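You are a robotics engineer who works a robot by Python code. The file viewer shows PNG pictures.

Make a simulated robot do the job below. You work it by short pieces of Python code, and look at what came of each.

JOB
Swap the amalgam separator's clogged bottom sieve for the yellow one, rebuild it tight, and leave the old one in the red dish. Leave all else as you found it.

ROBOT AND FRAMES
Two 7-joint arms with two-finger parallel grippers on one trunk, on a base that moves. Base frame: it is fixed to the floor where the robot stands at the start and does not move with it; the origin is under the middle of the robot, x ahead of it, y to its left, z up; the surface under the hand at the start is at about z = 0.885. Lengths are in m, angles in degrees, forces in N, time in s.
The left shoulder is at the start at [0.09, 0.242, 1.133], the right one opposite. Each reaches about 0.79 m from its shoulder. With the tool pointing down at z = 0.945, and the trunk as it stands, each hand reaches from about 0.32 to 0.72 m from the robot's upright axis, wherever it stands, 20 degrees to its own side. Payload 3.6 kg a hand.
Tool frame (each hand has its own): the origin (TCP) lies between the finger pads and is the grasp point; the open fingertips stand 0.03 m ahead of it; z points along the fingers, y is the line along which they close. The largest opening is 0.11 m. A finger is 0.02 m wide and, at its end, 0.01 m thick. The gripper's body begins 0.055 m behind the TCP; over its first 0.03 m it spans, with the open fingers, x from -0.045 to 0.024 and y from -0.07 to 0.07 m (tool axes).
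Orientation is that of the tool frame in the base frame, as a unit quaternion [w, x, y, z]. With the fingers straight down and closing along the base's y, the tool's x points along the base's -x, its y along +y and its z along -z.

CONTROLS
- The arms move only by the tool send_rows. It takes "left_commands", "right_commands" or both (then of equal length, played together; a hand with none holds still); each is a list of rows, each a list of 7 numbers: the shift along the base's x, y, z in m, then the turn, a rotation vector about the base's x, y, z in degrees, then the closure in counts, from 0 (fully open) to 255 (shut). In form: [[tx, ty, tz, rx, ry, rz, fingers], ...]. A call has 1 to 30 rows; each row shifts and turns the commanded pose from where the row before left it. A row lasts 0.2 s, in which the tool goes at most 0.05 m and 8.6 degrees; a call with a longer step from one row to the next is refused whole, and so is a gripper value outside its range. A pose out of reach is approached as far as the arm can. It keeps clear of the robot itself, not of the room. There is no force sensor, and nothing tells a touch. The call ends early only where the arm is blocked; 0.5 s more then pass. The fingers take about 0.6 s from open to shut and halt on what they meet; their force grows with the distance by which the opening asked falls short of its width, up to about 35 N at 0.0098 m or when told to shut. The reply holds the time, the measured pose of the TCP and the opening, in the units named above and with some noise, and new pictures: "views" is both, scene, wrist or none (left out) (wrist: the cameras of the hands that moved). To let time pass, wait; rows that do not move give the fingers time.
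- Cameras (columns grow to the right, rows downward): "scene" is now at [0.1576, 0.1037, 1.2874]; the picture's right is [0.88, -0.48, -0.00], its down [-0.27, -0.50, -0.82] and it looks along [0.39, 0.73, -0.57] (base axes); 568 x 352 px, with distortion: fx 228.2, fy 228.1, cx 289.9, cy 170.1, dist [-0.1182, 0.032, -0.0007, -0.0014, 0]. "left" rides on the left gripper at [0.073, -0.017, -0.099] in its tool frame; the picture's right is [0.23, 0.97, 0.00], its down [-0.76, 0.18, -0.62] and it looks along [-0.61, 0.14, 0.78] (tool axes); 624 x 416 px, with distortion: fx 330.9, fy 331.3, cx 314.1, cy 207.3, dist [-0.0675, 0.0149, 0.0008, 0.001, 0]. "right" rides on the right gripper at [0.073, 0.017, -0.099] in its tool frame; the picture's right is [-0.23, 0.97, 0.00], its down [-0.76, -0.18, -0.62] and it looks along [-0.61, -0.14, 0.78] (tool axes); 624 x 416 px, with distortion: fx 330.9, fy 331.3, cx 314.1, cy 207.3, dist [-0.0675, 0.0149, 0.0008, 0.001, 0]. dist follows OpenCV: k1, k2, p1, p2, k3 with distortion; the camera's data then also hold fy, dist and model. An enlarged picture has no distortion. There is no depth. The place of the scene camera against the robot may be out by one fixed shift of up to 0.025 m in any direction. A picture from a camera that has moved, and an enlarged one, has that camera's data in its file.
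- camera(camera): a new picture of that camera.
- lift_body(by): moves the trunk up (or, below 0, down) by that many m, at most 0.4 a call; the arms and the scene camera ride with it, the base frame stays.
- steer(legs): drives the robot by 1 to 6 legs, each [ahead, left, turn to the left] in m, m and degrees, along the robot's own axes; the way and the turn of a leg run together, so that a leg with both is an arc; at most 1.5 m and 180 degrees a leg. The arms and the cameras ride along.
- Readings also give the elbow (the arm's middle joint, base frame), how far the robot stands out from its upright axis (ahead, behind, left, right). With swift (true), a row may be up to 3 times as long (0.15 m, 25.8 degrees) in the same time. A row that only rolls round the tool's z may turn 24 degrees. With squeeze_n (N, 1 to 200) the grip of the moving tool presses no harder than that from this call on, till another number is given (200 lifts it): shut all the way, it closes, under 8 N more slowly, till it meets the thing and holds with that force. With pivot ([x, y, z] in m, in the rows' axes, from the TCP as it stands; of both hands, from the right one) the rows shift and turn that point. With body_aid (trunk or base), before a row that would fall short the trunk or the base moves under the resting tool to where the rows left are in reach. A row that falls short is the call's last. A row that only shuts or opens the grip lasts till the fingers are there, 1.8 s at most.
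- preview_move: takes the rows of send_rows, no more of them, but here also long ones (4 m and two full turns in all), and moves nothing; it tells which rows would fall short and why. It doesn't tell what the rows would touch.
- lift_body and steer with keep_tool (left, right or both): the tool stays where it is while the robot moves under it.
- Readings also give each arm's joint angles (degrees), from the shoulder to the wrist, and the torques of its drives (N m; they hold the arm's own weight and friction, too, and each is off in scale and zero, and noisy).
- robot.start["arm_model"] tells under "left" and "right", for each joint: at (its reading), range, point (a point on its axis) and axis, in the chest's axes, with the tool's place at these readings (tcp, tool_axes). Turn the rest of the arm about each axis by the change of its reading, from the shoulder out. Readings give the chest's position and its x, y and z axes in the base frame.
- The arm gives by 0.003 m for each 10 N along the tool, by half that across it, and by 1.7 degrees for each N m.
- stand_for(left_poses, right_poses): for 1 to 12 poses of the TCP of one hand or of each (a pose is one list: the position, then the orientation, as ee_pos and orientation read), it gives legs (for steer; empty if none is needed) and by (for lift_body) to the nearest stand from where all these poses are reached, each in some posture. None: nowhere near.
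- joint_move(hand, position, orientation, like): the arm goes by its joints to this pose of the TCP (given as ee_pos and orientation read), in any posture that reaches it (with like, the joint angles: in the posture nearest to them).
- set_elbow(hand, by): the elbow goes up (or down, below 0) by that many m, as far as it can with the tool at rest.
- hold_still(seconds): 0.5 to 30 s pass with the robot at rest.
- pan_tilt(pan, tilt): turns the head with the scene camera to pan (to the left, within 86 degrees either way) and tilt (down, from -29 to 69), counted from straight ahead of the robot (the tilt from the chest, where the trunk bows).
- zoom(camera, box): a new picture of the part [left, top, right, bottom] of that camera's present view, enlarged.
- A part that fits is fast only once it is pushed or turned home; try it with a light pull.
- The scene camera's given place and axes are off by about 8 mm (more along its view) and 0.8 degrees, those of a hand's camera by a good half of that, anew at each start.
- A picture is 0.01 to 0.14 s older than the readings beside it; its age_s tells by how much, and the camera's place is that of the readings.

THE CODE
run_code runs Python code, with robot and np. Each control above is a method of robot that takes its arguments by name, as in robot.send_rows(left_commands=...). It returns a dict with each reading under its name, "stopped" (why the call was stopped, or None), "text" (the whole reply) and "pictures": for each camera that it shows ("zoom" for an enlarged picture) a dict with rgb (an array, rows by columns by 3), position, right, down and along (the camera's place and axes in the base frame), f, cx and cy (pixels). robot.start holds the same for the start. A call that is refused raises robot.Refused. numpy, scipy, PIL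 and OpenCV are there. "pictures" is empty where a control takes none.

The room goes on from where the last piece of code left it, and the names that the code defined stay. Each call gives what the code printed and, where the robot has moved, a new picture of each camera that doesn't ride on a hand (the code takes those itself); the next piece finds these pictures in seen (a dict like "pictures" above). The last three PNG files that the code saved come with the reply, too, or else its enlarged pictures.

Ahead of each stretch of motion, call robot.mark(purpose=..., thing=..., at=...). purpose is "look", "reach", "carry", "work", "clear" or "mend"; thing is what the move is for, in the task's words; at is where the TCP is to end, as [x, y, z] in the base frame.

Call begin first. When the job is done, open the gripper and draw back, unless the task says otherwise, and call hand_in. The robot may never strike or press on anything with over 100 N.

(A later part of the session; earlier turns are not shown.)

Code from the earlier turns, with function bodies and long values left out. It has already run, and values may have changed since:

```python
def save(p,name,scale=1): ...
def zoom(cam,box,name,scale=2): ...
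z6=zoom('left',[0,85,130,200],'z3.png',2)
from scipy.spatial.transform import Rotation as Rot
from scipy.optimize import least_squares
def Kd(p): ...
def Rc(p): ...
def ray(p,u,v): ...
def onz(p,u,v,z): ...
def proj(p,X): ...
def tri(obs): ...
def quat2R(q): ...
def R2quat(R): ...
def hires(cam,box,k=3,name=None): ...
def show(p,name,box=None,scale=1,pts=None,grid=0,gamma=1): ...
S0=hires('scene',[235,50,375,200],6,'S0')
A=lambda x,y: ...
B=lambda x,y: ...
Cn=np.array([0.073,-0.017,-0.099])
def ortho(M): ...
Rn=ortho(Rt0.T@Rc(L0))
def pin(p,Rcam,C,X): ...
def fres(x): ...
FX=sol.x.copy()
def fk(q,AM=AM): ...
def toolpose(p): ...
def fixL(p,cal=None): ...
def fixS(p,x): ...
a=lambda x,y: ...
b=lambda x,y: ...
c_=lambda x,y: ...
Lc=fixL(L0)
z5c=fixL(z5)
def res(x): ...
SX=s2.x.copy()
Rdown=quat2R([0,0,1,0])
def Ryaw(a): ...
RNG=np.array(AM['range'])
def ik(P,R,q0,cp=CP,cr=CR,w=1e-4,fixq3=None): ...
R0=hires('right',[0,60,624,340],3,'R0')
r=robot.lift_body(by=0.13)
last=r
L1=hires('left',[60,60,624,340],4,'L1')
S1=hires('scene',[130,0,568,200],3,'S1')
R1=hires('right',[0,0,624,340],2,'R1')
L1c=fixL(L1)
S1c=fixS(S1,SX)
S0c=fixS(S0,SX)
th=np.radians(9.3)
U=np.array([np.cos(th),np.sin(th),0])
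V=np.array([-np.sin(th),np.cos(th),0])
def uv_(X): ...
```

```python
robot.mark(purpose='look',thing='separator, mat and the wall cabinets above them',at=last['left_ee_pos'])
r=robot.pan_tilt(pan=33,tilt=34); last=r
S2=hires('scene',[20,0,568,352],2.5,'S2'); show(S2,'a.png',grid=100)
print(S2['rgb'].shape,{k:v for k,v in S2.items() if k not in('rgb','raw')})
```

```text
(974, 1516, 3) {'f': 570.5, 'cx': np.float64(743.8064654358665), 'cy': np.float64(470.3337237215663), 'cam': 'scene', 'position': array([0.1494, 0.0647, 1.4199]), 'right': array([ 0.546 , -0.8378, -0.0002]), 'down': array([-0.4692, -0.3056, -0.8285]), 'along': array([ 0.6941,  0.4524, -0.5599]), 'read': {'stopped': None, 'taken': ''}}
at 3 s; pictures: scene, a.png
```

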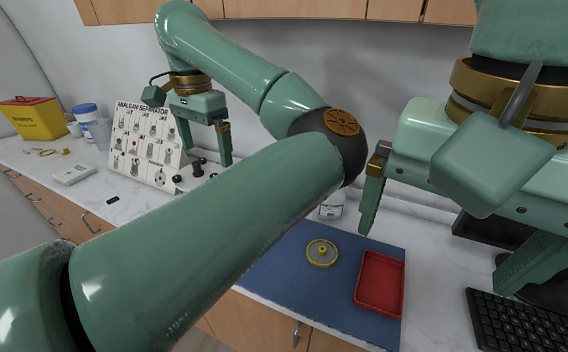

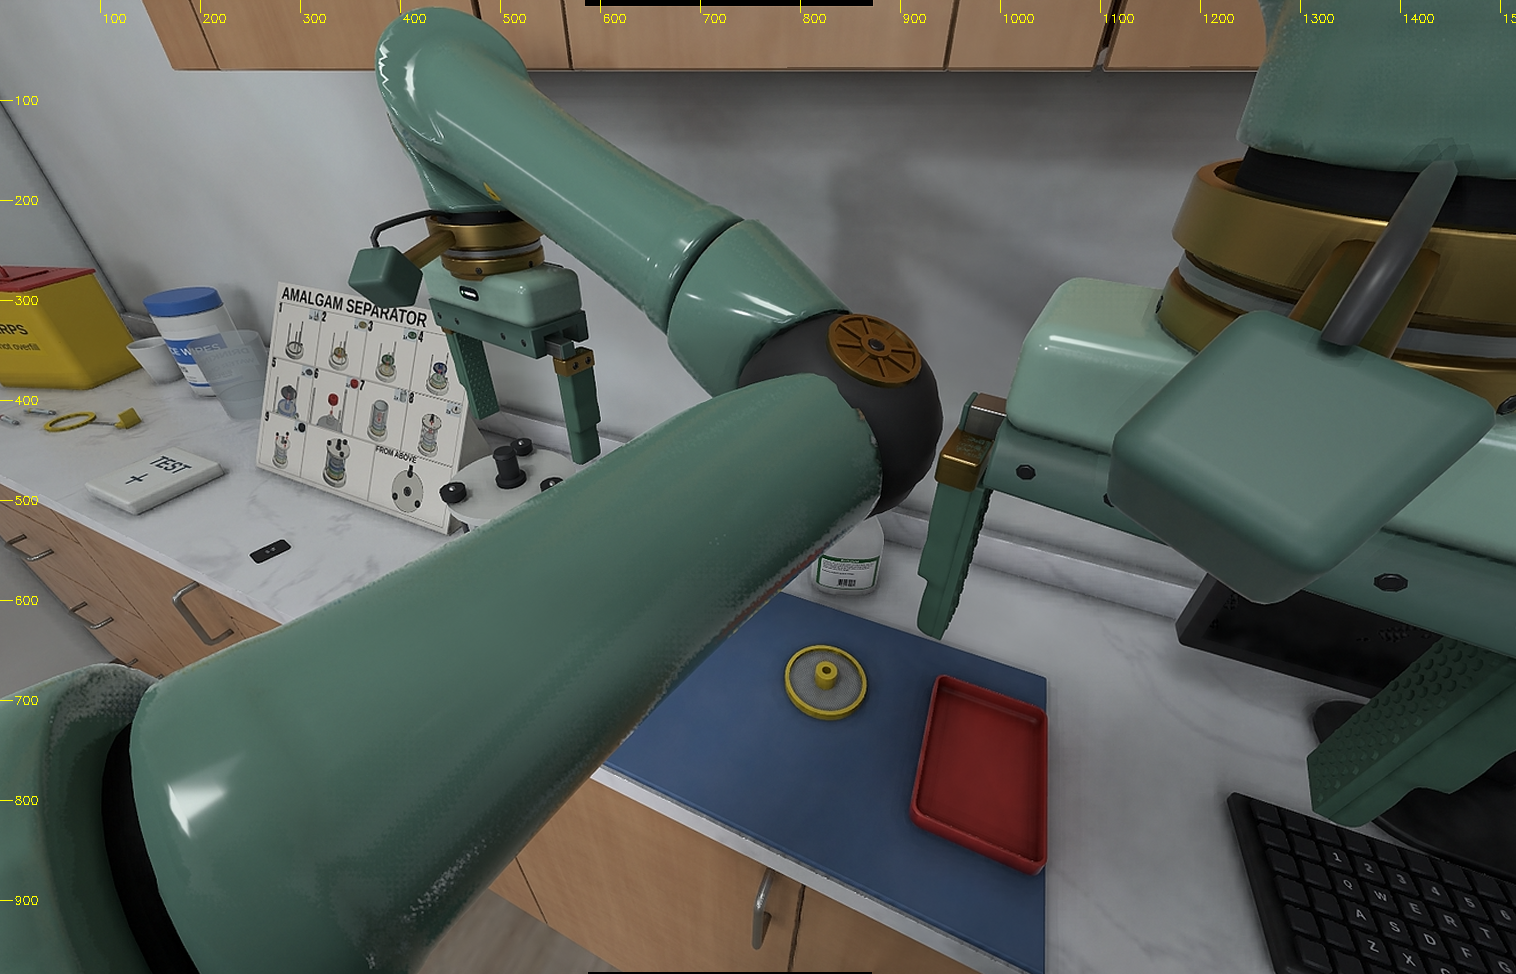

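```python
def fixS2(p,rot,dw):
    q=dict(p); R0=ortho(Rc(p)); Rw=R0@Rot.from_rotvec(rot).as_matrix(); q['position']=np.array(p['position'])+dw; q['right'],q['down'],q['along']=Rw.T; return q
dw0=ortho(Rc(S0))@SX[3:]
P1,Rt1=toolpose(L1)
known=[([0.3856,0.6167,1.0605],(453,486)),([0.508,0.2286,0.9164],(826,670)),([0.5,1.2036,1.1507],(278,282)),([0.4335,0.779,0.886],(449,535))]
for nm,S in (('cam',fixS(S2,SX)),('robot',fixS2(S2,SX[:3],dw0))):
    print(nm,[np.round(proj(S,X)[0]-uv,1) for X,uv in known])
    for a1,a2 in [((432,84),(173,69)),((470,84),(219,69)),((870,80),(571,69))]:
        X,e=tri([(S1c,)+a1,(S,)+a2]); print('   ',uv_(X),np.round(e,4))
show(S1,'a.png',box=[400,0,950,130],scale=2.5,grid=50); show(S2,'b.png',box=[130,0,680,130],scale=2.5,grid=50)
```

```text
cam [array([-9.7,  4.2]), array([-5.4,  5.4]), array([-5.8,  0. ]), array([-7.7,  1.5])]
    [0.584 0.907 1.421] [0.0012 0.0012]
    [0.597 0.852 1.421] [0.0009 0.0009]
    [0.572 0.387 1.42 ] [0.0003 0.0003]
robot [array([ 4., -3.]), array([ 1.7, -5.3]), array([ 5.4, -2.3]), array([ 2.6, -4.4])]
    [0.479 0.73  1.418] [0.0008 0.0008]
    [0.492 0.691 1.418] [0.0006 0.0006]
    [0.496 0.341 1.418] [0.0002 0.0002]
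at 3 s; pictures: a.png, b.png
```

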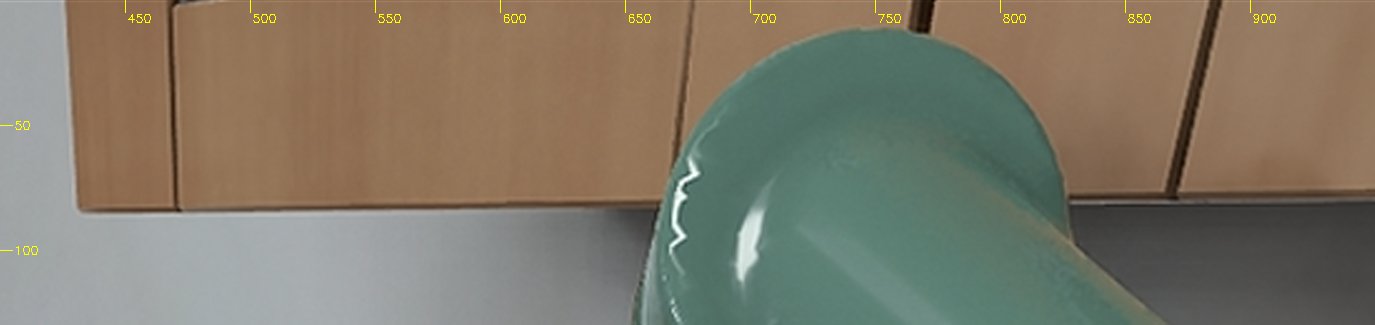

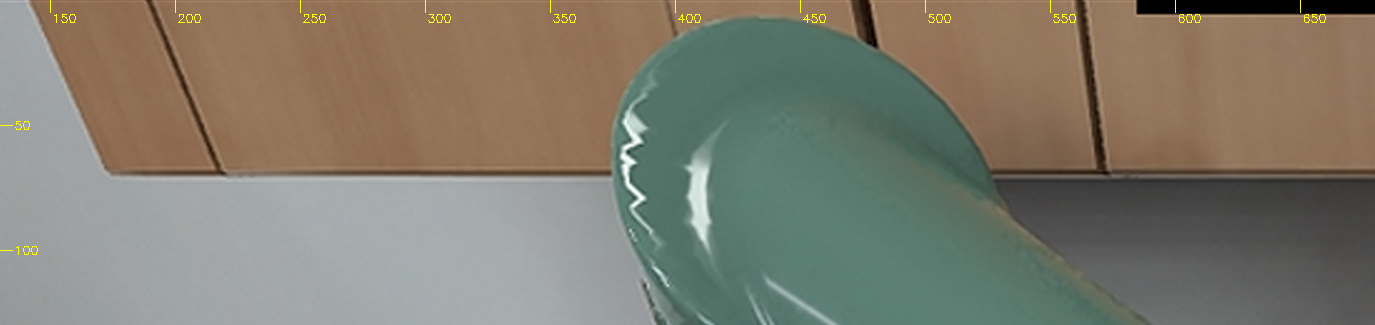

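```python
def chest(r): return np.array(r['chest position']),ortho(np.array(r['chest axes']).T)
cp,cr=chest(last); q0=np.array(last['left_joint angles'])
def body(q,cp,cr):
    p,R,pts=fk(q); P=cp+cr@p; R=cr@R
    return dict(tcp=P,tip=P+R[:,2]*0.03,wrist=cp+cr@pts[5],elbow=cp+cr@pts[3],cam=P+R@Cn,tilt=np.degrees(np.arccos(-R[2,2])))
def simj(qa,qb,cp,cr,n=9):
    for s in np.linspace(0,1,n):
        b_=body(qa+(qb-qa)*s,cp,cr); print('  %.2f'%s,*[f"{k}{uv_(v)}" for k,v in b_.items() if k not in('tilt','tcp')],round(b_['tilt']))
print('sep',uv_(np.array([0.44,0.597,1.086])))
for sh in (np.zeros(3),0.10*V):
  for tgt,yaw,q3 in (([0.385,0.60,1.15],0,-70),([0.33,0.55,1.15],0,-70)):
    q1,e=ik(np.array(tgt),Ryaw(yaw),np.array([80,80,q3,80,-120,110,130.]),cp+sh,cr,fixq3=q3)
    print(sh,tgt,np.round(q1),e); simj(q0,q1,cp+sh,cr)
```

```text
sep [0.531 0.518 1.086]
[0. 0. 0.] [0.385, 0.6, 1.15] [  90.   84.  -70.   81. -141.  132.  127.] 4.590477706416429e-07
  0.00 tip[0.451 0.384 1.18 ] wrist[0.452 0.383 1.4  ] elbow[0.383 0.125 1.288] cam[0.377 0.378 1.309] 0
  0.12 tip[0.343 0.465 1.275] wrist[0.415 0.409 1.475] elbow[0.398 0.187 1.291] cam[0.326 0.387 1.401] 24
  0.25 tip[0.237 0.457 1.381] wrist[0.387 0.406 1.534] elbow[0.401 0.248 1.291] cam[0.304 0.355 1.467] 46
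  0.38 tip[0.185 0.371 1.468] wrist[0.38  0.384 1.569] elbow[0.392 0.307 1.29 ] cam[0.32  0.315 1.495] 63
  0.50 tip[0.22  0.258 1.501] wrist[0.399 0.363 1.575] elbow[0.372 0.363 1.287] cam[0.364 0.296 1.485] 70
  0.62 tip[0.329 0.189 1.463] wrist[0.435 0.36  1.552] elbow[0.342 0.414 1.283] cam[0.411 0.313 1.446] 66
  0.75 tip[0.452 0.217 1.362] wrist[0.474 0.387 1.5  ] elbow[0.303 0.459 1.278] cam[0.441 0.363 1.389] 51
  0.88 tip[0.518 0.346 1.232] wrist[0.494 0.446 1.426] elbow[0.254 0.497 1.273] cam[0.441 0.437 1.321] 28
  1.00 tip[0.477 0.53  1.12 ] wrist[0.477 0.53  1.34 ] elbow[0.196 0.525 1.269] cam[0.402 0.525 1.249] 0
[0. 0. 0.] [0.33, 0.55, 1.15] [  88.   96.  -70.  102. -133.  129.  141.] 2.457278717438905e-07
  0.00 tip[0.451 0.384 1.18 ] wrist[0.452 0.383 1.4  ] elbow[0.383 0.125 1.288] cam[0.377 0.378 1.309] 0
  0.12 tip[0.33 0.47 1.27] wrist[0.398 0.418 1.473] elbow[0.399 0.194 1.289] cam[0.314 0.39  1.395] 23
  0.25 tip[0.212 0.459 1.366] wrist[0.352 0.417 1.53 ] elbow[0.4   0.263 1.289] cam[0.282 0.361 1.453] 42
  0.38 tip[0.152 0.371 1.44 ] wrist[0.332 0.392 1.565] elbow[0.386 0.329 1.287] cam[0.289 0.326 1.477] 56
  0.50 tip[0.179 0.261 1.465] wrist[0.342 0.363 1.572] elbow[0.358 0.39  1.284] cam[0.32  0.31  1.469] 61
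  0.62 tip[0.276 0.196 1.428] wrist[0.373 0.351 1.549] elbow[0.318 0.444 1.281] cam[0.354 0.323 1.437] 56
  0.75 tip[0.387 0.22  1.338] wrist[0.411 0.368 1.499] elbow[0.267 0.488 1.278] cam[0.375 0.36  1.387] 43
  0.88 tip[0.447 0.332 1.224] wrist[0.431 0.418 1.426] elbow[0.206 0.521 1.275] cam[0.374 0.416 1.323] 23
  1.00 tip[0.415 0.489 1.12 ] wrist[0.415 0.489 1.34 ] elbow[0.137 0.54  1.275] cam[0.34  0.484 1.249] 0
[-0.0162  0.0987  0.    ] [0.385, 0.6, 1.15] [  89.   81.  -70.   97. -137.  132.  147.] 3.048798121212903e-07
  0.00 tip[0.451 0.484 1.18 ] wrist[0.452 0.483 1.4  ] elbow[0.383 0.225 1.288] cam[0.377 0.478 1.309] 0
  0.12 tip[0.339 0.562 1.272] wrist[0.406 0.508 1.474] elbow[0.398 0.285 1.29 ] cam[0.321 0.482 1.396] 23
  0.25 tip[0.229 0.551 1.37 ] wrist[0.369 0.501 1.532] elbow[0.401 0.344 1.291] cam[0.296 0.449 1.455] 43
  0.38 tip[0.17  0.465 1.446] wrist[0.354 0.472 1.567] elbow[0.393 0.401 1.289] cam[0.305 0.411 1.479] 57
  0.50 tip[0.192 0.35  1.473] wrist[0.365 0.438 1.575] elbow[0.376 0.456 1.286] cam[0.335 0.39  1.472] 62
  0.62 tip[0.283 0.272 1.437] wrist[0.399 0.418 1.553] elbow[0.348 0.506 1.282] cam[0.369 0.394 1.442] 58
  0.75 tip[0.399 0.277 1.346] wrist[0.442 0.425 1.503] elbow[0.312 0.551 1.277] cam[0.397 0.418 1.394] 45
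  0.88 tip[0.478 0.373 1.229] wrist[0.474 0.464 1.429] elbow[0.266 0.589 1.272] cam[0.412 0.461 1.329] 24
  1.00 tip[0.477 0.53  1.12 ] wrist[0.477 0.53  1.34 ] elbow[0.211 0.619 1.267] cam[0.402 0.525 1.249] 0
[-0.0162  0.0987  0.    ] [0.33, 0.55, 1.15] [  89.   89.  -70.  116. -130.  130.  160.] 3.491347797152874e-07
  0.00 tip[0.451 0.484 1.18 ] wrist[0.452 0.483 1.4  ] elbow[0.383 0.225 1.288] cam[0.377 0.478 1.309] 0
  0.12 tip[0.329 0.565 1.268] wrist[0.391 0.515 1.473] elbow[0.399 0.29  1.29 ] cam[0.312 0.483 1.392] 21
  0.25 tip[0.21  0.551 1.357] wrist[0.34  0.507 1.529] elbow[0.4   0.354 1.291] cam[0.279 0.452 1.444] 39
  0.38 tip[0.144 0.464 1.421] wrist[0.312 0.474 1.562] elbow[0.389 0.416 1.29 ] cam[0.28  0.419 1.464] 50
  0.50 tip[0.159 0.353 1.439] wrist[0.316 0.434 1.569] elbow[0.367 0.474 1.287] cam[0.298 0.401 1.457] 54
  0.62 tip[0.239 0.279 1.402] wrist[0.344 0.407 1.546] elbow[0.333 0.526 1.283] cam[0.319 0.401 1.431] 49
  0.75 tip[0.34  0.281 1.321] wrist[0.383 0.406 1.497] elbow[0.289 0.571 1.279] cam[0.337 0.414 1.388] 37
  0.88 tip[0.411 0.361 1.218] wrist[0.412 0.435 1.425] elbow[0.235 0.608 1.274] cam[0.347 0.44  1.327] 20
  1.00 tip[0.415 0.489 1.12 ] wrist[0.415 0.489 1.34 ] elbow[0.173 0.633 1.271] cam[0.34  0.484 1.249] 0
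at 3 s; pictures: none, as the robot has not moved
```

```python
from scipy.optimize import minimize
sh=0.10*V
tgt=np.array([0.385,0.605,1.15])-sh
q1,e=ik(tgt,Ryaw(50),np.array([89,81,-70,97,-137,132,-163.]),cp,cr,fixq3=-70); print(tgt,q1,e)
Pa=body(q0,cp,cr)['tcp']
def cost(qv,verbose=False):
    c=0
    for qa,qb in((q0,qv),(qv,q1)):
        prev=None
        for s in np.linspace(0,1,8):
            b_=body(qa+(qb-qa)*s,cp,cr); t=b_['tcp']
            if prev is not None: c+=3*np.linalg.norm(t-prev)
            prev=t
            w=b_['wrist']; c+=2000*max(0,min(w@U-0.452,w[2]-1.345))**2
            c+=2000*max(0,1.125-b_['tip'][2])**2+2000*max(0,b_['tip']@U-0.56)**2+2000*max(0,0.30-b_['tip']@U)**2
            c+=2000*max(0,1.02-b_['elbow'][2])**2+2000*max(0,0.28-b_['cam']@U)**2
            c+=(b_['tilt']/100)**2*0.1
        c+=np.abs(qb-qa).max()/400
    return c
best=None
for init in ([50,20,0,100,0,164,-60],[45,30,0,90,-60,160,-60],[55,25,0,70,-60,150,-60]):
    s=minimize(cost,np.array(init,float),method='Powell',bounds=[(a+6,b-6) for a,b in RNG],options=dict(maxfev=1500,xtol=0.5,ftol=1e-3))
    print(np.round(s.x),s.fun)
    if best is None or s.fun<best.fun: best=s
qv=best.x; simj(q0,qv,cp,cr,6); simj(qv,q1,cp,cr,6)
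```

```text
[0.4012 0.5063 1.15  ] [  89.3859   81.6286  -70.       95.9287 -137.5807  131.9385 -164.0275] 1.5928468372235957e-08
code17:23: OptimizeWarning: Initial guess is not within the specified bounds
  s=minimize(cost,np.array(init,float),method='Powell',bounds=[(a+6,b-6) for a,b in RNG],options=dict(maxfev=1500,xtol=0.5,ftol=1e-3))
code16:6: RuntimeWarning: invalid value encountered in arccos
  return dict(tcp=P,tip=P+R[:,2]*0.03,wrist=cp+cr@pts[5],elbow=cp+cr@pts[3],cam=P+R@Cn,tilt=np.degrees(np.arccos(-R[2,2])))
[ 28.  39.   6.  93. -20. 158. -47.] 4.222217581112355
[ 13.  36.   9.  88. -34. 158. -66.] 4.265971213396588
[ 36.  31.  19.  74. -87. 158. -76.] 5.1755505301396285
  0.00 tip[0.451 0.384 1.18 ] wrist[0.452 0.383 1.4  ] elbow[0.383 0.125 1.288] cam[0.377 0.378 1.309] 0
  0.20 tip[0.387 0.459 1.178] wrist[0.455 0.411 1.382] elbow[0.395 0.18  1.218] cam[0.356 0.426 1.32 ] 22
  0.40 tip[0.331 0.504 1.208] wrist[0.466 0.42  1.36 ] elbow[0.381 0.238 1.151] cam[0.352 0.445 1.343] 46
  0.60 tip[0.301 0.514 1.253] wrist[0.485 0.414 1.323] elbow[0.346 0.297 1.098] cam[0.375 0.437 1.358] 72
  0.80 tip[0.303 0.493 1.29 ] wrist[0.502 0.404 1.261] elbow[0.296 0.354 1.064] cam[0.416 0.41  1.341] 98
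  1.00 tip[0.328 0.452 1.296] wrist[0.503 0.398 1.174] elbow[0.24  0.407 1.054] cam[0.458 0.38  1.281] 124
  0.00 tip[0.328 0.452 1.296] wrist[0.503 0.398 1.174] elbow[0.24  0.407 1.054] cam[0.458 0.38  1.281] 124
  0.20 tip[0.33  0.32  1.336] wrist[0.521 0.367 1.237] elbow[0.271 0.431 1.106] cam[0.478 0.309 1.331] 117
  0.40 tip[0.342 0.229 1.293] wrist[0.523 0.354 1.285] elbow[0.282 0.454 1.159] cam[0.476 0.266 1.347] 92
  0.60 tip[0.385 0.22  1.211] wrist[0.516 0.363 1.317] elbow[0.273 0.478 1.208] cam[0.463 0.258 1.332] 61
  0.80 tip[0.442 0.299 1.144] wrist[0.501 0.391 1.335] elbow[0.248 0.5   1.246] cam[0.45  0.293 1.293] 30
  1.00 tip[0.478 0.435 1.12 ] wrist[0.478 0.435 1.34 ] elbow[0.211 0.519 1.267] cam[0.433 0.374 1.249] 0
at 3 s; pictures: none, as the robot has not moved
```

```python
AMR=robot.start['arm_model']['right']; RNGR=np.array(AMR['range'])
def ikR(P,R,q0,cp,cr,q3=None):
    def f(q):
        p,Rr,_=fk(q,AMR); Rw=cr@Rr
        r=[(cp+cr@p-P)*10,(Rw[:,2]-R[:,2]),(q-q0)*1e-5]
        if q3 is not None: r.append([(q[2]-q3)*0.0003])
        return np.concatenate(r)
    s=least_squares(f,np.clip(q0,RNGR[:,0]+1,RNGR[:,1]-1),bounds=(RNGR[:,0],RNGR[:,1]))
    return s.x,np.linalg.norm(s.fun[:6])
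key={'nutC':[0.4855,0.634,1.09],'nutA':[0.385,0.617,1.09],'tubeUp':[0.44,0.597,1.17],'bottom':[0.44,0.597,0.96],'park':[0.38,0.38,0.92],'parkfar':[0.54,0.40,0.92],'dish':[0.5,0.067,0.93],'yellow':[0.508,0.229,0.92]}
for vc,hd in ((0.58,18.6),(0.60,18.6),(0.60,25)):
    Rz=Rot.from_euler('z',hd,degrees=True).as_matrix(); o=vc*V
    cpp=o+Rz@cp; crr=Rz@cr; print(vc,hd,'shoulder',uv_(cpp+crr@np.array(AMR['point'][1])),'origin',o)
    for n,P in key.items():
        q,e=ikR(np.array(P),Rdown,np.array([100,30,-90,70,-110,120,0.]),cpp,crr,-90)
        print('  ',n,np.round(q),round(e,4),'elbow',uv_(cpp+crr@fk(q,AMR)[2][3]))
print(robot.stand_for(right_poses=[P+[0,0,1,0] for P in key.values()])['text'])
S1f=hires('scene',[0,150,300,352],2); show(S1f,'a.png')
```

```text
0.58 18.6 shoulder [0.089 0.35  1.264] origin [-0.0937  0.5724  0.    ]
   nutC [  97.   20.  -90.   68. -125.  111.   -0.] 0.0 elbow [0.401 0.321 1.274]
   nutA [  97.   29.  -90.   98. -124.  111.    0.] 0.0 elbow [0.392 0.271 1.275]
   tubeUp [ 107.   29.  -90.   85. -121.  119.    0.] 0.0 elbow [0.386 0.27  1.322]
   bottom [  81.   29.  -90.   84. -132.   99.    0.] 0.0 elbow [0.385 0.272 1.195]
   park [  70.   67.  -90.  113. -133.   87.    0.] 0.0 elbow [0.266 0.099 1.203]
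   parkfar [  78.   45.  -90.   67. -122.   88.    0.] 0.0 elbow [0.348 0.188 1.193]
   dish [  73.   72.  -90.   48. -104.   82.    0.] 0.0 elbow [0.25  0.086 1.216]
   yellow [  74.   67.  -90.   73. -116.   82.    0.] 0.0 elbow [0.271 0.1   1.212]
0.6 18.6 shoulder [0.089 0.37  1.264] origin [-0.097   0.5921  0.    ]
   nutC [  97.   23.  -90.   71. -125.  111.   -0.] 0.0 elbow [0.399 0.323 1.273]
   nutA [  97.   33.  -90.  100. -124.  111.    0.] 0.0 elbow [0.387 0.273 1.275]
   tubeUp [ 107.   32.  -90.   87. -121.  119.    0.] 0.0 elbow [0.382 0.273 1.321]
   bottom [  81.   32.  -90.   86. -131.   98.    0.] 0.0 elbow [0.38  0.275 1.197]
   park [  70.   70.  -90.  112. -132.   85.    0.] 0.0 elbow [0.255 0.11  1.208]
   parkfar [  77.   47.  -90.   66. -121.   87.    0.] 0.0 elbow [0.343 0.2   1.195]
   dish [  72.   69.  -90.   40. -103.   84.   -0.] 0.0 elbow [0.261 0.113 1.211]
   yellow [  74.   67.  -90.   70. -114.   82.    0.] 0.0 elbow [0.269 0.118 1.213]
0.6 25 shoulder [0.114 0.381 1.264] origin [-0.097   0.5921  0.    ]
   nutC [  97.   35.  -90.   80. -125.  111.    0.] 0.0 elbow [0.419 0.308 1.273]
   nutA [  97.   42.  -90.  108. -124.  111.    0.] 0.0 elbow [0.406 0.267 1.274]
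   tubeUp [ 107.   43.  -90.   95. -121.  121.    0.] 0.0 elbow [0.4   0.263 1.317]
   bottom [  80.   42.  -90.   94. -131.   97.    0.] 0.0 elbow [0.398 0.266 1.201]
   park [  67.   80.  -90.  117. -131.   81.    0.] 0.0 elbow [0.266 0.11  1.226]
   parkfar [  76.   59.  -90.   75. -120.   85.    0.] 0.0 elbow [0.352 0.186 1.203]
   dish [ 67.  80. -90.  47. -96.  79.   0.] 0.0 elbow [0.265 0.109 1.226]
   yellow [  71.   78.  -90.   76. -111.   78.    0.] 0.0 elbow [0.275 0.115 1.227]
legs: [[0.0, 0.45, 0.0], [0.0, 0.0, 30.0]]
by: 0.0
at 3 s; pictures: scene, a.png
```

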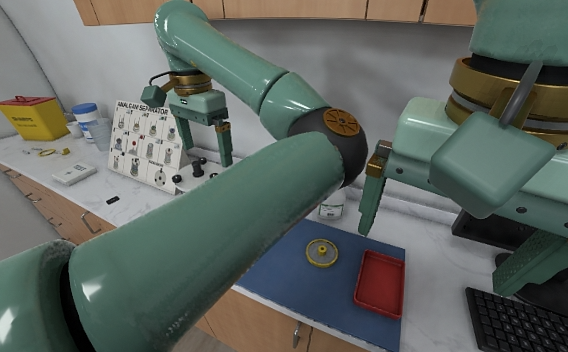

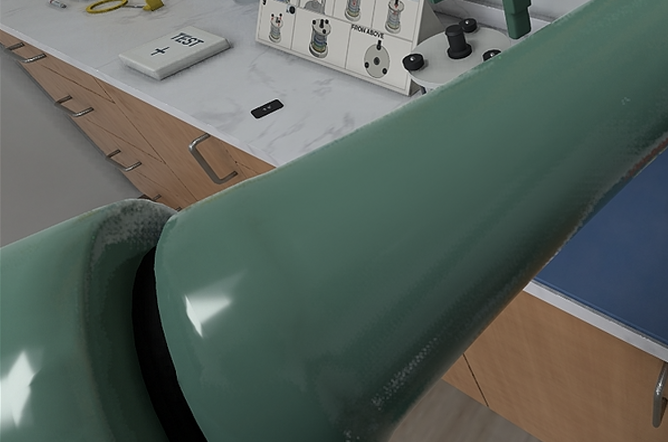

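```python
robot.mark(purpose='reach',thing='amalgam separator: stand in front of it',at=[0.195,0.73,1.264])
r=robot.steer(legs=[[-0.003,0.582,18.6]]); print(r['text']); last=r
r=robot.pan_tilt(pan=-22,tilt=44); last=r; print(r['text'])
R2=hires('right',[0,0,624,340],4,'R2'); R2['read']=r; show(R2,'a.png',scale=0.55)
```

```text
t: 8.7
left_ee_pos: [0.1225, 1.1217, 1.2104]
left_orientation: [-0.002, -0.161, 0.987, 0.001]
left_finger_gap: 0.1101
left_joint angles: [93.8, -13.9, 63.7, 103.9, 18.1, 155.0, 22.9]
left_joint torques: [15.4, 0.9, -6.23, -1.1, 0.08, -0.07, 0.03]
left_elbow: [0.1844, 0.8684, 1.272]
right_ee_pos: [0.1894, 0.7273, 1.2644]
right_orientation: [0.031, -0.161, 0.986, 0.006]
right_finger_gap: 0.1102
right_joint angles: [132.7, 4.0, -91.5, 98.5, -88.7, 104.0, -119.7]
right_joint torques: [11.31, 2.99, 4.46, -3.73, 0.05, -0.01, -0.21]
right_elbow: [0.2626, 0.4434, 1.4567]
trunk travel left (down, up): [-0.381, 0.382]
robot x, y, heading: [-0.0966, 0.5689, 18.6]
stands out: [0.439, 0.276, 0.522, 0.303]
chest position: [-0.0668, 0.5815, 1.2688]
chest axes: [[0.9444, 0.3175, -0.0849], [-0.3187, 0.9478, -0.0006], [0.0803, 0.0276, 0.9964]]
head pan, tilt: [33.1, 34.0]
t: 10.3
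left_ee_pos: [0.1235, 1.1194, 1.2096]
left_orientation: [-0.002, -0.161, 0.987, 0.001]
left_finger_gap: 0.1101
left_joint angles: [93.8, -13.9, 63.7, 103.9, 18.1, 155.0, 22.9]
left_joint torques: [15.83, 0.52, -6.88, -1.11, 0.08, -0.1, 0.13]
left_elbow: [0.1853, 0.8659, 1.2743]
right_ee_pos: [0.1903, 0.7254, 1.2666]
right_orientation: [0.031, -0.161, 0.986, 0.006]
right_finger_gap: 0.1102
right_joint angles: [132.7, 4.0, -91.6, 98.5, -88.7, 104.0, -119.7]
right_joint torques: [11.53, 3.06, 4.56, -3.69, 0.07, -0.03, -0.19]
right_elbow: [0.2613, 0.4419, 1.4576]
trunk travel left (down, up): [-0.381, 0.382]
robot x, y, heading: [-0.0966, 0.5688, 18.6]
stands out: [0.44, 0.276, 0.522, 0.304]
chest position: [-0.067, 0.5802, 1.2684]
chest axes: [[0.9444, 0.3175, -0.085], [-0.3186, 0.9479, -0.0001], [0.0806, 0.0272, 0.9964]]
head pan, tilt: [-22.0, 44.0]
at 10 s; pictures: scene, a.png
```

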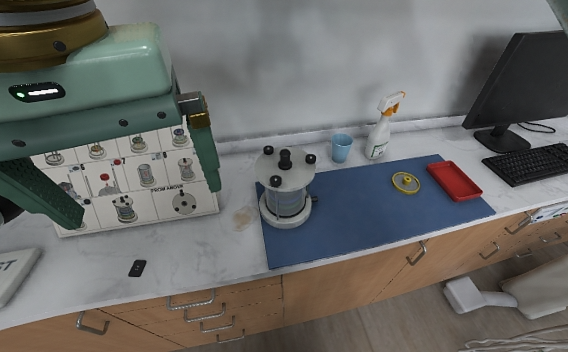

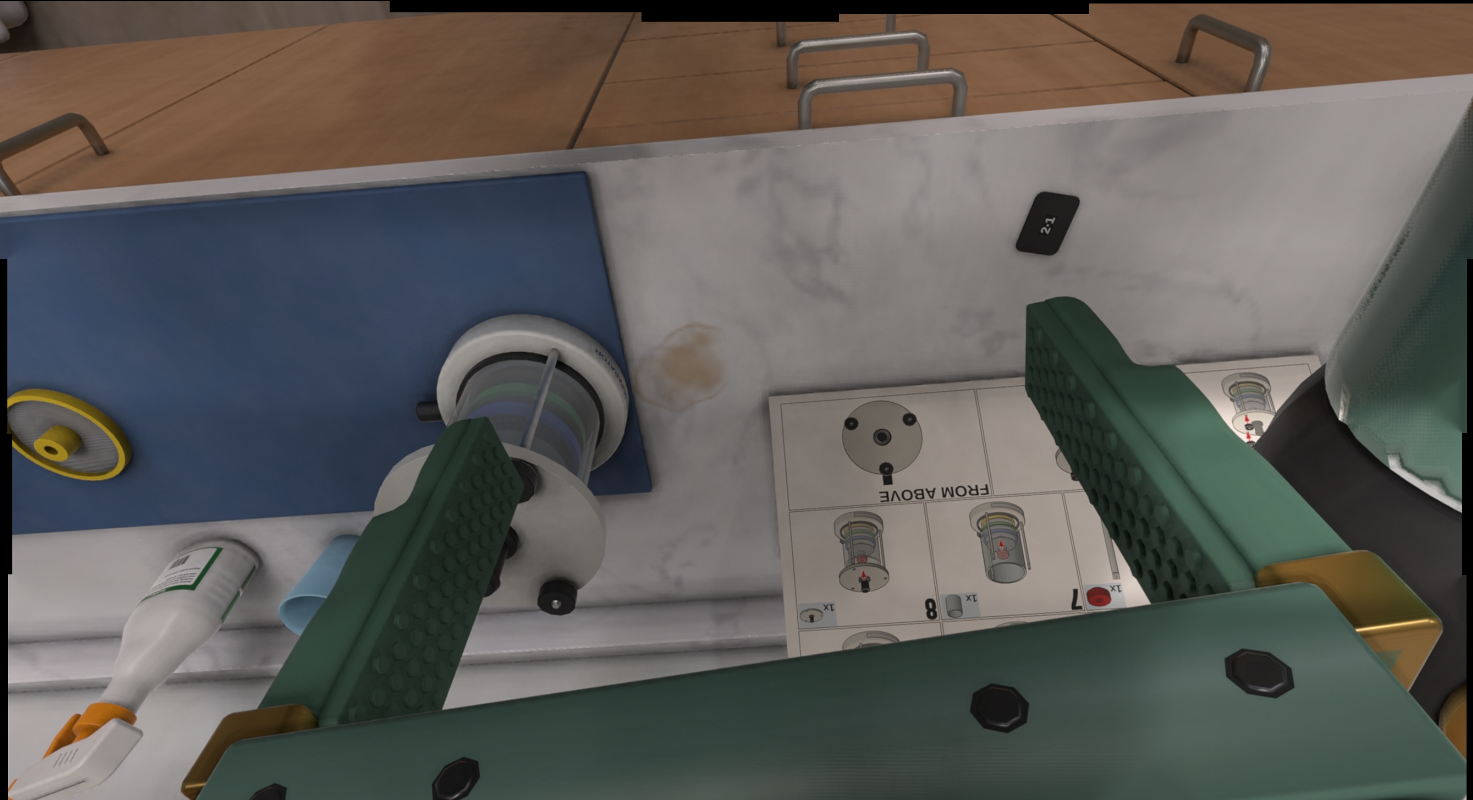

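```python
RtR=quat2R(last['right_orientation']); PtR=np.array(last['right_ee_pos'])
print(RtR.T@(R2['position']-PtR), RtR.T@Rc(R2))
Rs=quat2R(robot.start['right_orientation']); print(Rs.T@(R0['position']-np.array(robot.start['right_ee_pos'])), Rs.T@Rc(R0))
Mi=np.diag([1,-1,1.]); RnR=Mi@Rn@np.diag([-1,1,1.]); CnR=Mi@Cn
print(RnR)
def dimples(gap=0.11):
    out=[]
    for s in(-1,1):
        for r_ in range(16):
            for c in range(8):
                if (s==1 and (r_+c)%2==1) or (s==-1 and (r_+c)%2==0): out.append((s,r_,c,[(3.5-c)*FX[8],s*gap/2,FX[6]-r_*FX[7]]))
    return out
D=dimples(); uv=pin(R2,RnR,CnR,np.array([d[3] for d in D]))
show(R2,'a.png',box=[520,720,1020,1340],scale=2,pts=uv,grid=50,gamma=0.55)
show(R2,'b.png',box=[1820,500,2340,1120],scale=2,pts=uv,grid=50,gamma=0.55)
S3=hires('scene',[40,120,330,240],5,'S3'); show(S3,'c.png')
```

```text
[ 0.0744  0.0179 -0.0984] [[-0.2272 -0.7609 -0.6078]
 [ 0.9738 -0.1774 -0.1419]
 [ 0.0001 -0.6241  0.7814]]
[ 0.0738  0.016  -0.0966] [[-0.2286 -0.7599 -0.6085]
 [ 0.9736 -0.1788 -0.1423]
 [-0.0006 -0.6249  0.7806]]
[[-0.2273 -0.7615 -0.6069]
 [ 0.9738 -0.1773 -0.1422]
 [ 0.0007 -0.6234  0.7819]]
at 10 s; pictures: a.png, b.png, c.png
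```

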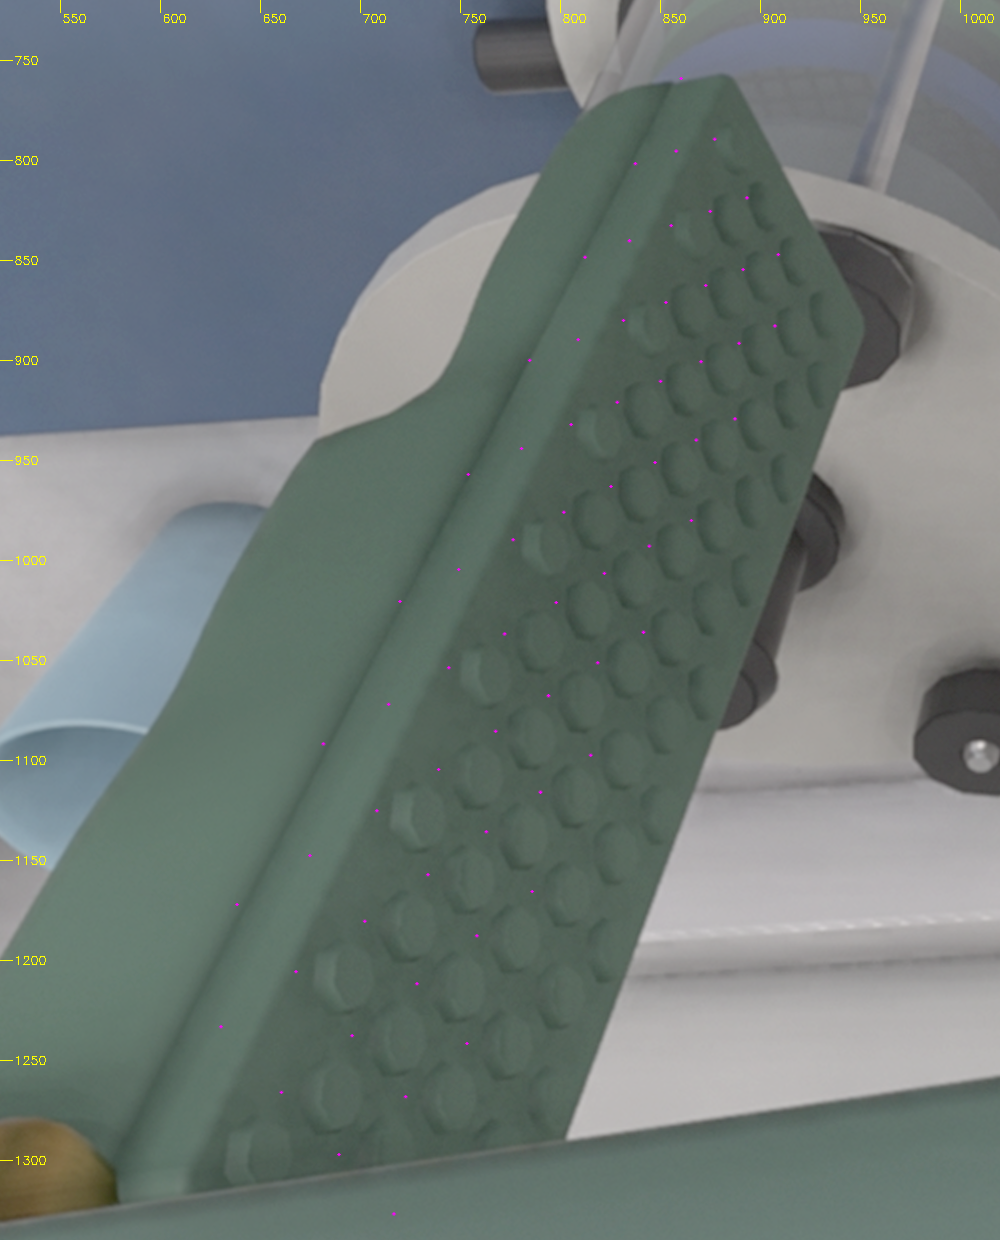

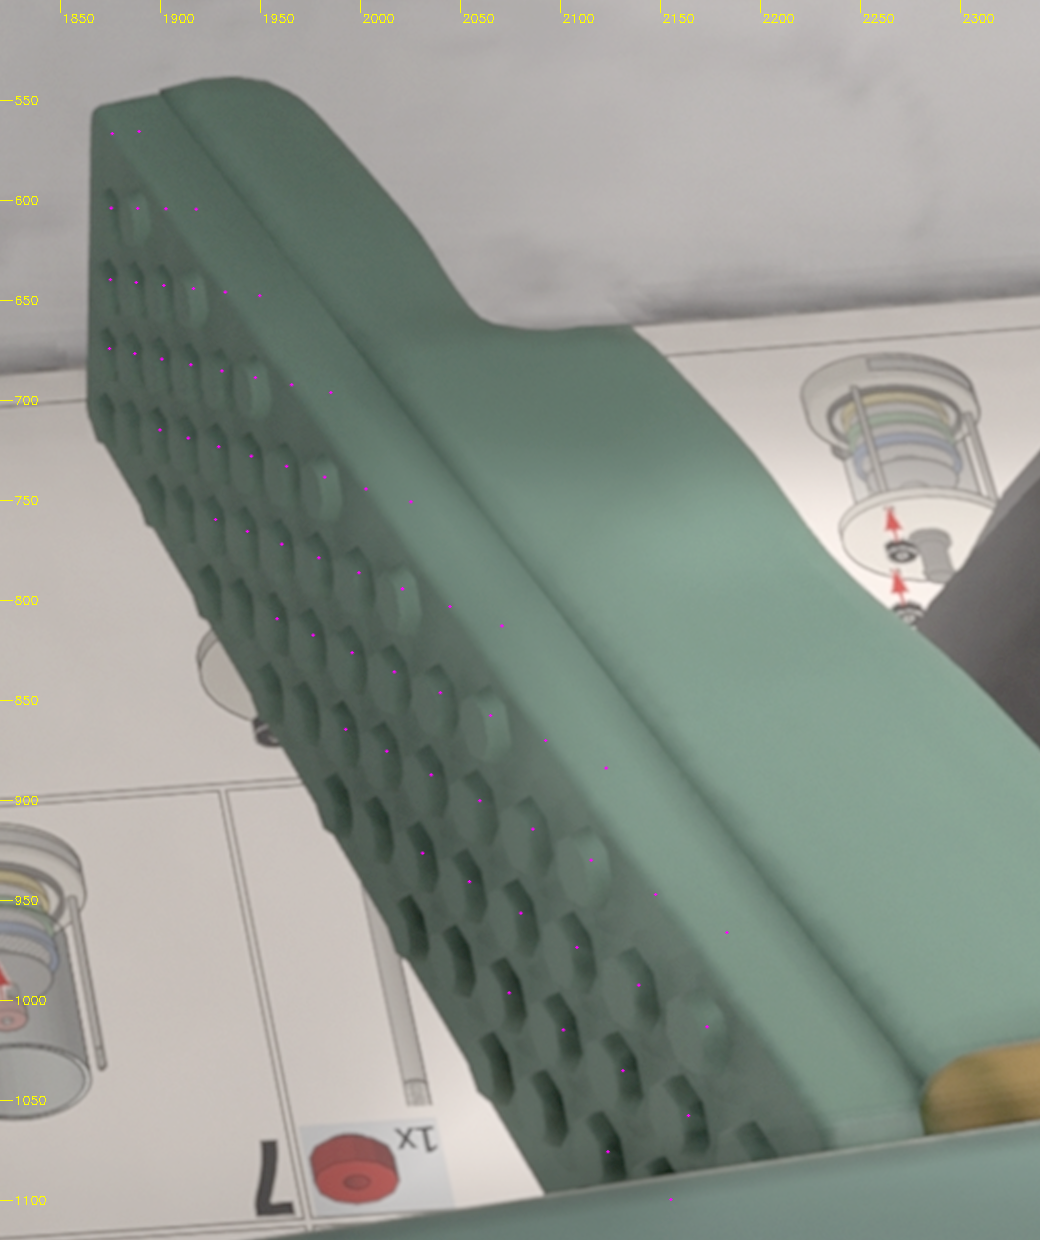

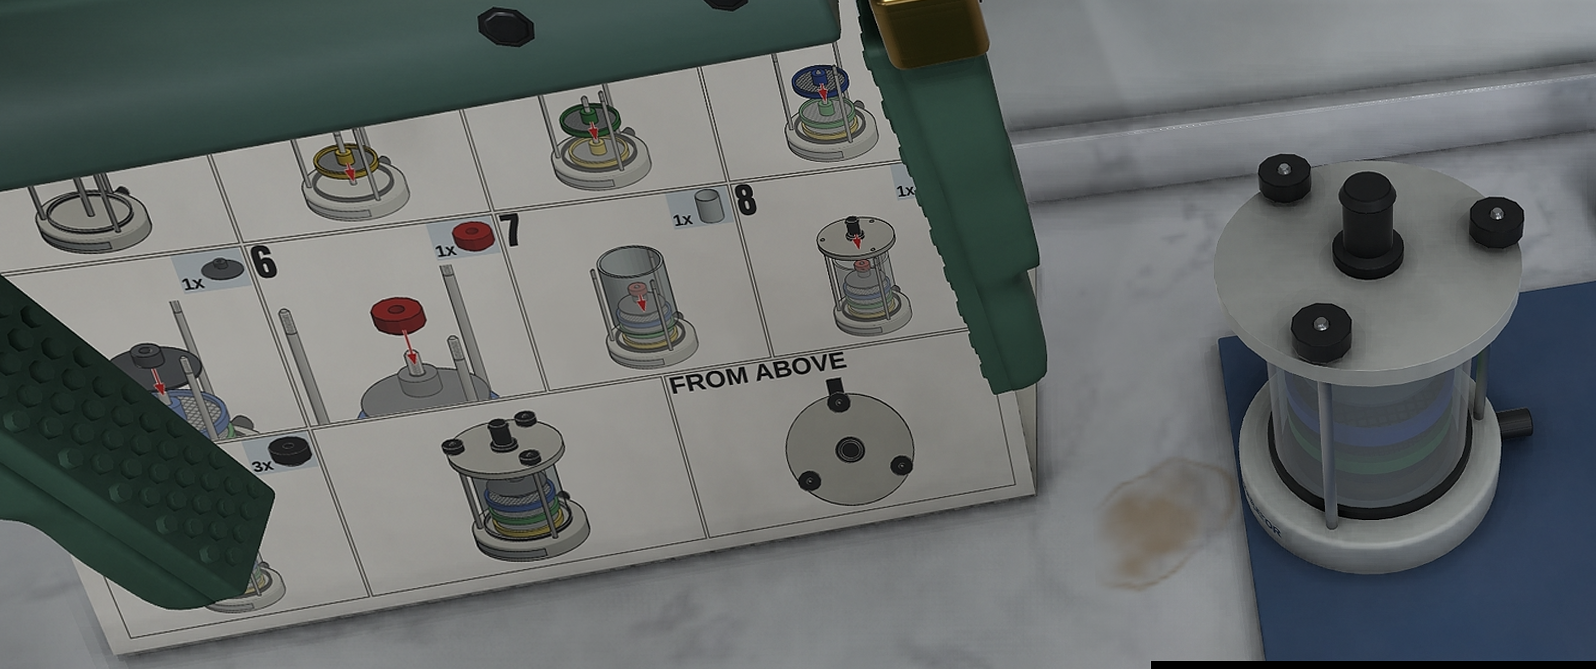

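```python
A2=lambda x,y:(520+x/2,720+y/2); B2=lambda x,y:(1820+x/2,500+y/2)
dimR=[]
rowsR={1:[(730,220),(764,276),(795,333),(820,385)],2:[(691,232),(728,294),(762,350),(789,403)],3:[(690,308),(725,368),(757,423),(785,475)],4:[(648,326),(686,388),(720,447),(750,503)],6:[(601,430),(640,492),(678,550),(710,606)],8:[(546,547),(589,609),(629,668),(665,723)],10:[(487,676),(532,737),(575,797),(616,853)],12:[(419,817),(471,878),(517,938),(561,994)],14:[(345,977),(404,1038),(452,1097)],16:[(262,1155)]}
for r_,l in rowsR.items():
    for i,q in enumerate(l): dimR.append((-1,r_,2*i+(r_%2),A2(*q)))
for r_,q in zip(range(1,17,2),[(134,219),(188,300),(249,389),(319,490),(397,602),(484,727),(580,872),(691,1032)]): dimR.append((1,r_,0,B2(*q)))
for r_,q in zip(range(0,14,2),[(100,420),(150,503),(204,592),(264,697),(331,808),(406,930),(490,1072)]): dimR.append((1,r_,7,B2(*q)))
corR=[(-1,1,A2(731,73)),(-1,-1,A2(866,327)),(1,1,B2(91,109)),(1,-1,B2(86,408))]
def fresR(x):
    Rm=Rot.from_rotvec(x[:3]).as_matrix()@RnR; C=CnR+x[3:6]
    z0,dz,dx,h,w=x[6:11]
    X=[[(3.5-c)*dx,s*0.055,z0-r*dz] for s,r,c,q in dimR]+[[sx*w,s*(0.055+h),0.03] for s,sx,q in corR]
    return (pin(R2,Rm,C,np.array(X))-np.array([d[3] for d in dimR]+[c[2] for c in corR]))
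solR=least_squares(lambda x:np.r_[fresR(x).ravel(),x[:3]/0.01,x[3:6]/0.004],np.r_[np.zeros(6),FX[6:]],x_scale=0.001,loss='soft_l1')
print(np.degrees(solR.x[:3]),solR.x[3:]*1000,np.sqrt((fresR(solR.x)**2).mean())); print(np.round(fresR(solR.x),1).T)
FXR=solR.x.copy()
CALR={'R':Rot.from_rotvec(FXR[:3]).as_matrix()@RnR,'C':CnR+FXR[3:6]}
def tp(p):
    Rt=ortho(Rc(p))@RnR.T; return np.array(p['position'])-Rt@CnR,Rt
def fixR(p,cal=None):
    cal=cal or CALR
    P,Rt=tp(p); q=dict(p); Rw=Rt@cal['R']; q['position']=P+Rt@cal['C']; q['right'],q['down'],q['along']=Rw.T; return q
def pose(): return tp(robot.camera(camera='right')['pictures']['right'])
def yawtilt(R):
    x=-R[:,0]; return np.degrees(np.arctan2(x[1],x[0])),np.degrees(R[0,2]),np.degrees(R[1,2])
P,Rt=pose(); print(P,yawtilt(Rt))
R2c=fixR(R2)
print('rod C',onz(R2c,520+982/2,720+757/2,1.061),'yellow',onz(R2c,52/.55,449/.55,0.9164), 'board',onz(R2c,769/.55,396/.55,0.886))
cp,cr=chest(last)
for yaw in (0,18,45,60,75,90):
    def f(q):
        p,Rr,_=fk(q,AMR); return np.r_[(cp+cr@p-[0.385,0.617,1.12])*10,Rot.from_matrix(cr@Rr@Ryaw(yaw).T).as_rotvec(),(q[2]+90)*0.01]
    print(yaw,np.round(least_squares(f,[97,29,-90,98,-124,111,-110]).x))
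```

```text
[-0.3445 -0.5619 -0.1476] [ 6.8893 -1.2306 -0.7759 25.6365  4.1691  2.091   0.4275  9.4519] 0.8029945363587951
[[ 0.2 -0.7 -0.6  1.9  1.1 -0.5 -1.2  1.1 -0.4 -0.8 -0.2  1.8  0.4 -0.5 -0.1  1.8 -0.5 -0.5 -0.8  1.2  0.2 -0.4 -0.3  1.1 -0.1  0.1  0.3  0.7  0.7
  -0.6 -0.   0.6  0.4 -2.  -0.2 -0.2 -0.6  0.2  0.4 -0.3 -1.  -1.2  0.   1.   1.3  0.9  1.   0.8  0.3 -0.4 -1.1 -0.1 -0.6 -0.5 -0.1]
 [-0.9 -0.4 -1.3 -0.6  0.6 -1.1 -0.8  0.   0.7 -0.3  0.2  1.3  1.1 -0.2 -0.9 -1.2  1.2  0.4  0.5  0.5  0.2 -0.2 -0.4  0.4 -0.6 -0.2 -0.6 -0.2 -0.
   0.5  0.1  0.5 -0.3  0.1  0.2  0.7  0.7  0.5  0.6 -0.2 -0.5 -0.1 -1.2  0.7  0.6  0.6  1.5 -0.8 -0.8  0.1 -1.5  1.2 -1.9 -1.   1.6]]
[0.1888 0.7259 1.266 ] (np.float64(18.548926790933162), np.float64(3.4455731661111715), np.float64(1.2860232466166768))
rod C [0.4834 0.6354 1.061 ] yellow [0.5042 0.2311 0.9164] board [0.432  0.7762 0.886 ]
0 [ 101.   29.  -90.   96. -121.  113. -130.]
18 [ 101.   29.  -90.   96. -121.  113. -148.]
45 [ 101.   29.  -90.   96. -121.  113. -175.]
60 [ 101.   29.  -90.   96. -121.  113. -190.]
75 [ 101.   29.  -90.   96. -121.  113. -205.]
90 [ 101.   29.  -90.   96. -121.  113. -220.]
at 10 s; pictures: none, as the robot has not moved
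```

```python
def cnt(gap): return float(np.clip(255*(1-gap/0.11),0,255))
ST=dict(P=P.copy(),R=Rt.copy(),yaw=yawtilt(Rt)[0],g=0.0)
LOG=[]
def brief(r):
    P,R=pose(); y,tx,ty=yawtilt(R); y=y+360*round((ST['yaw']-y)/360)
    print(f"t={r['t']} P={P} err(mm)={np.round((P-ST['P'])*1000,1)} yaw={y:.1f} ({y-ST['yaw']:+.2f}) tilt=({tx:.2f},{ty:.2f}) gap={r['right_finger_gap']} q={r['right_joint angles']} tq={r['right_joint torques']} elbow={r['right_elbow']} stopped={r['stopped']}")
    extra=[l for l in r['text'].split('\n') if l and ':' not in l]
    if extra: print('   !',extra)
    return P,R
def send(rows,quiet=False,**kw):
    global last
    for i in range(0,len(rows),30):
        part=[[float(x) for x in r_] for r_ in rows[i:i+30]]
        r=robot.send_rows(right_commands=part,**kw); last=r
        for w in part:
            ST['P']=ST['P']+np.array(w[:3]); ST['R']=Rot.from_rotvec(np.radians(w[3:6])).as_matrix()@ST['R']; ST['yaw']+=w[5]; ST['g']=w[6]
        LOG.append((dict(ST),{k:v for k,v in r.items() if k!='pictures'}))
        if r['stopped']: print('STOPPED',r['text']); break
    if not quiet: brief(r)
    return r
def mkrows(Ps,Rs,gs):
    rows=[];P0,R0_=ST['P'],ST['R']
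    for P_,R_,g in zip(Ps,Rs,gs):
        rows.append(list(P_-P0)+list(np.degrees(Rot.from_matrix(R_@R0_.T).as_rotvec()))+[g]); P0,R0_=P_,R_
    return rows
def path(pts,yaw=None,g=None,v=0.035,vend=None,rad=0.03,gat=(0,1),yat=(0,1),w=8.3,acc=0.012):
    """flowing path through pts with rounded corners; yaw and grip change over the given fractions of the rows"""
    W=[ST['P']]+[np.array(p,float) for p in pts]
    C=[W[0]]
    for i in range(1,len(W)-1):
        a_,b_,c2=W[i-1],W[i],W[i+1]; r1=min(rad,np.linalg.norm(b_-a_)*0.5,np.linalg.norm(c2-b_)*0.5)
        p0=b_+(a_-b_)/np.linalg.norm(a_-b_)*r1; p2=b_+(c2-b_)/np.linalg.norm(c2-b_)*r1
        for t in np.linspace(0,1,12): C.append((1-t)**2*p0+2*t*(1-t)*b_+t*t*p2)
    C.append(W[-1]); C=np.array(C); s=np.r_[0,np.cumsum(np.linalg.norm(np.diff(C,axis=0),axis=1))]; Ltot=s[-1]
    y0=ST['yaw']; y1=y0 if yaw is None else yaw
    ve=vend or acc*0.6
    ss=[];x=0;vv=0
    while x<Ltot-1e-9:
        vv=min(v,vv+acc,np.sqrt(ve**2+2*acc*0.6*max(Ltot-x-vv*0.5,0))); x+=vv; ss.append(x)
    ss=np.r_[0,np.array(ss)*Ltot/ss[-1]] if ss else np.array([0,0.])
    tilt0=Rot.from_matrix(ST['R']@Ryaw(y0).T).as_rotvec()
    n=max(len(ss)-1,int(np.ceil(np.hypot(abs(y1-y0),np.degrees(np.linalg.norm(tilt0)))/w/(yat[1]-yat[0]))))
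    f=np.arange(1,n+1)/n; si=np.interp(f,np.linspace(0,1,len(ss)),ss)
    Ps=np.array([np.interp(si,s,C[:,k]) for k in range(3)]).T
    fy=np.clip((f-yat[0])/(yat[1]-yat[0]),0,1); fg=np.clip((f-gat[0])/(gat[1]-gat[0]),0,1)
    Rs=[Rot.from_rotvec(tilt0*(1-k)+TILT*k).as_matrix()@Ryaw(y0+(y1-y0)*k) for k in fy]
    g1=ST['g'] if g is None else g
    return mkrows(Ps,Rs,ST['g']+(g1-ST['g'])*fg)
TILT=np.zeros(3)
def go(pts,**k):
    kw={a:k.pop(a) for a in('squeeze_n','quiet') if a in k}
    return send(path(pts,**k),**kw)
def snap(name,box=(60,0,564,330),k=4):
    p=hires('right',list(box),k,name); p['read']={a:b for a,b in last.items() if a!='pictures'}; return p
nutA=np.array([0.385,0.617,1.061])
robot.mark(purpose='reach',thing='first lid nut',at=[0.385,0.617,1.074])
P0_=ST['P'].copy(); Pend=np.array([0.385,0.617,1.125])
rows=path([P0_+(Pend-P0_)*0.75],yaw=-100,g=cnt(0.08)); print(len(rows)); print(robot.preview_move(right_commands=[[float(x) for x in w] for w in rows])['text'])
r=send(rows); A1=snap('A1',box=(0,0,624,340)); show(A1,'a.png',scale=0.55)
```

```text
15
every row is in reach
t=14.4 P=[0.3369 0.6424 1.1606] err(mm)=[ 0.9 -1.8  0.3] yaw=-100.2 (-0.32) tilt=(-0.25,-0.04) gap=0.08 q=[119.0, 22.8, -104.6, 100.6, -98.6, 98.1, -17.8] tq=[14.9, -0.85, 5.41, -2.35, 0.09, -0.03, -0.22] elbow=[0.3181, 0.3568, 1.3825] stopped=None
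at 14 s; pictures: scene, a.png
```

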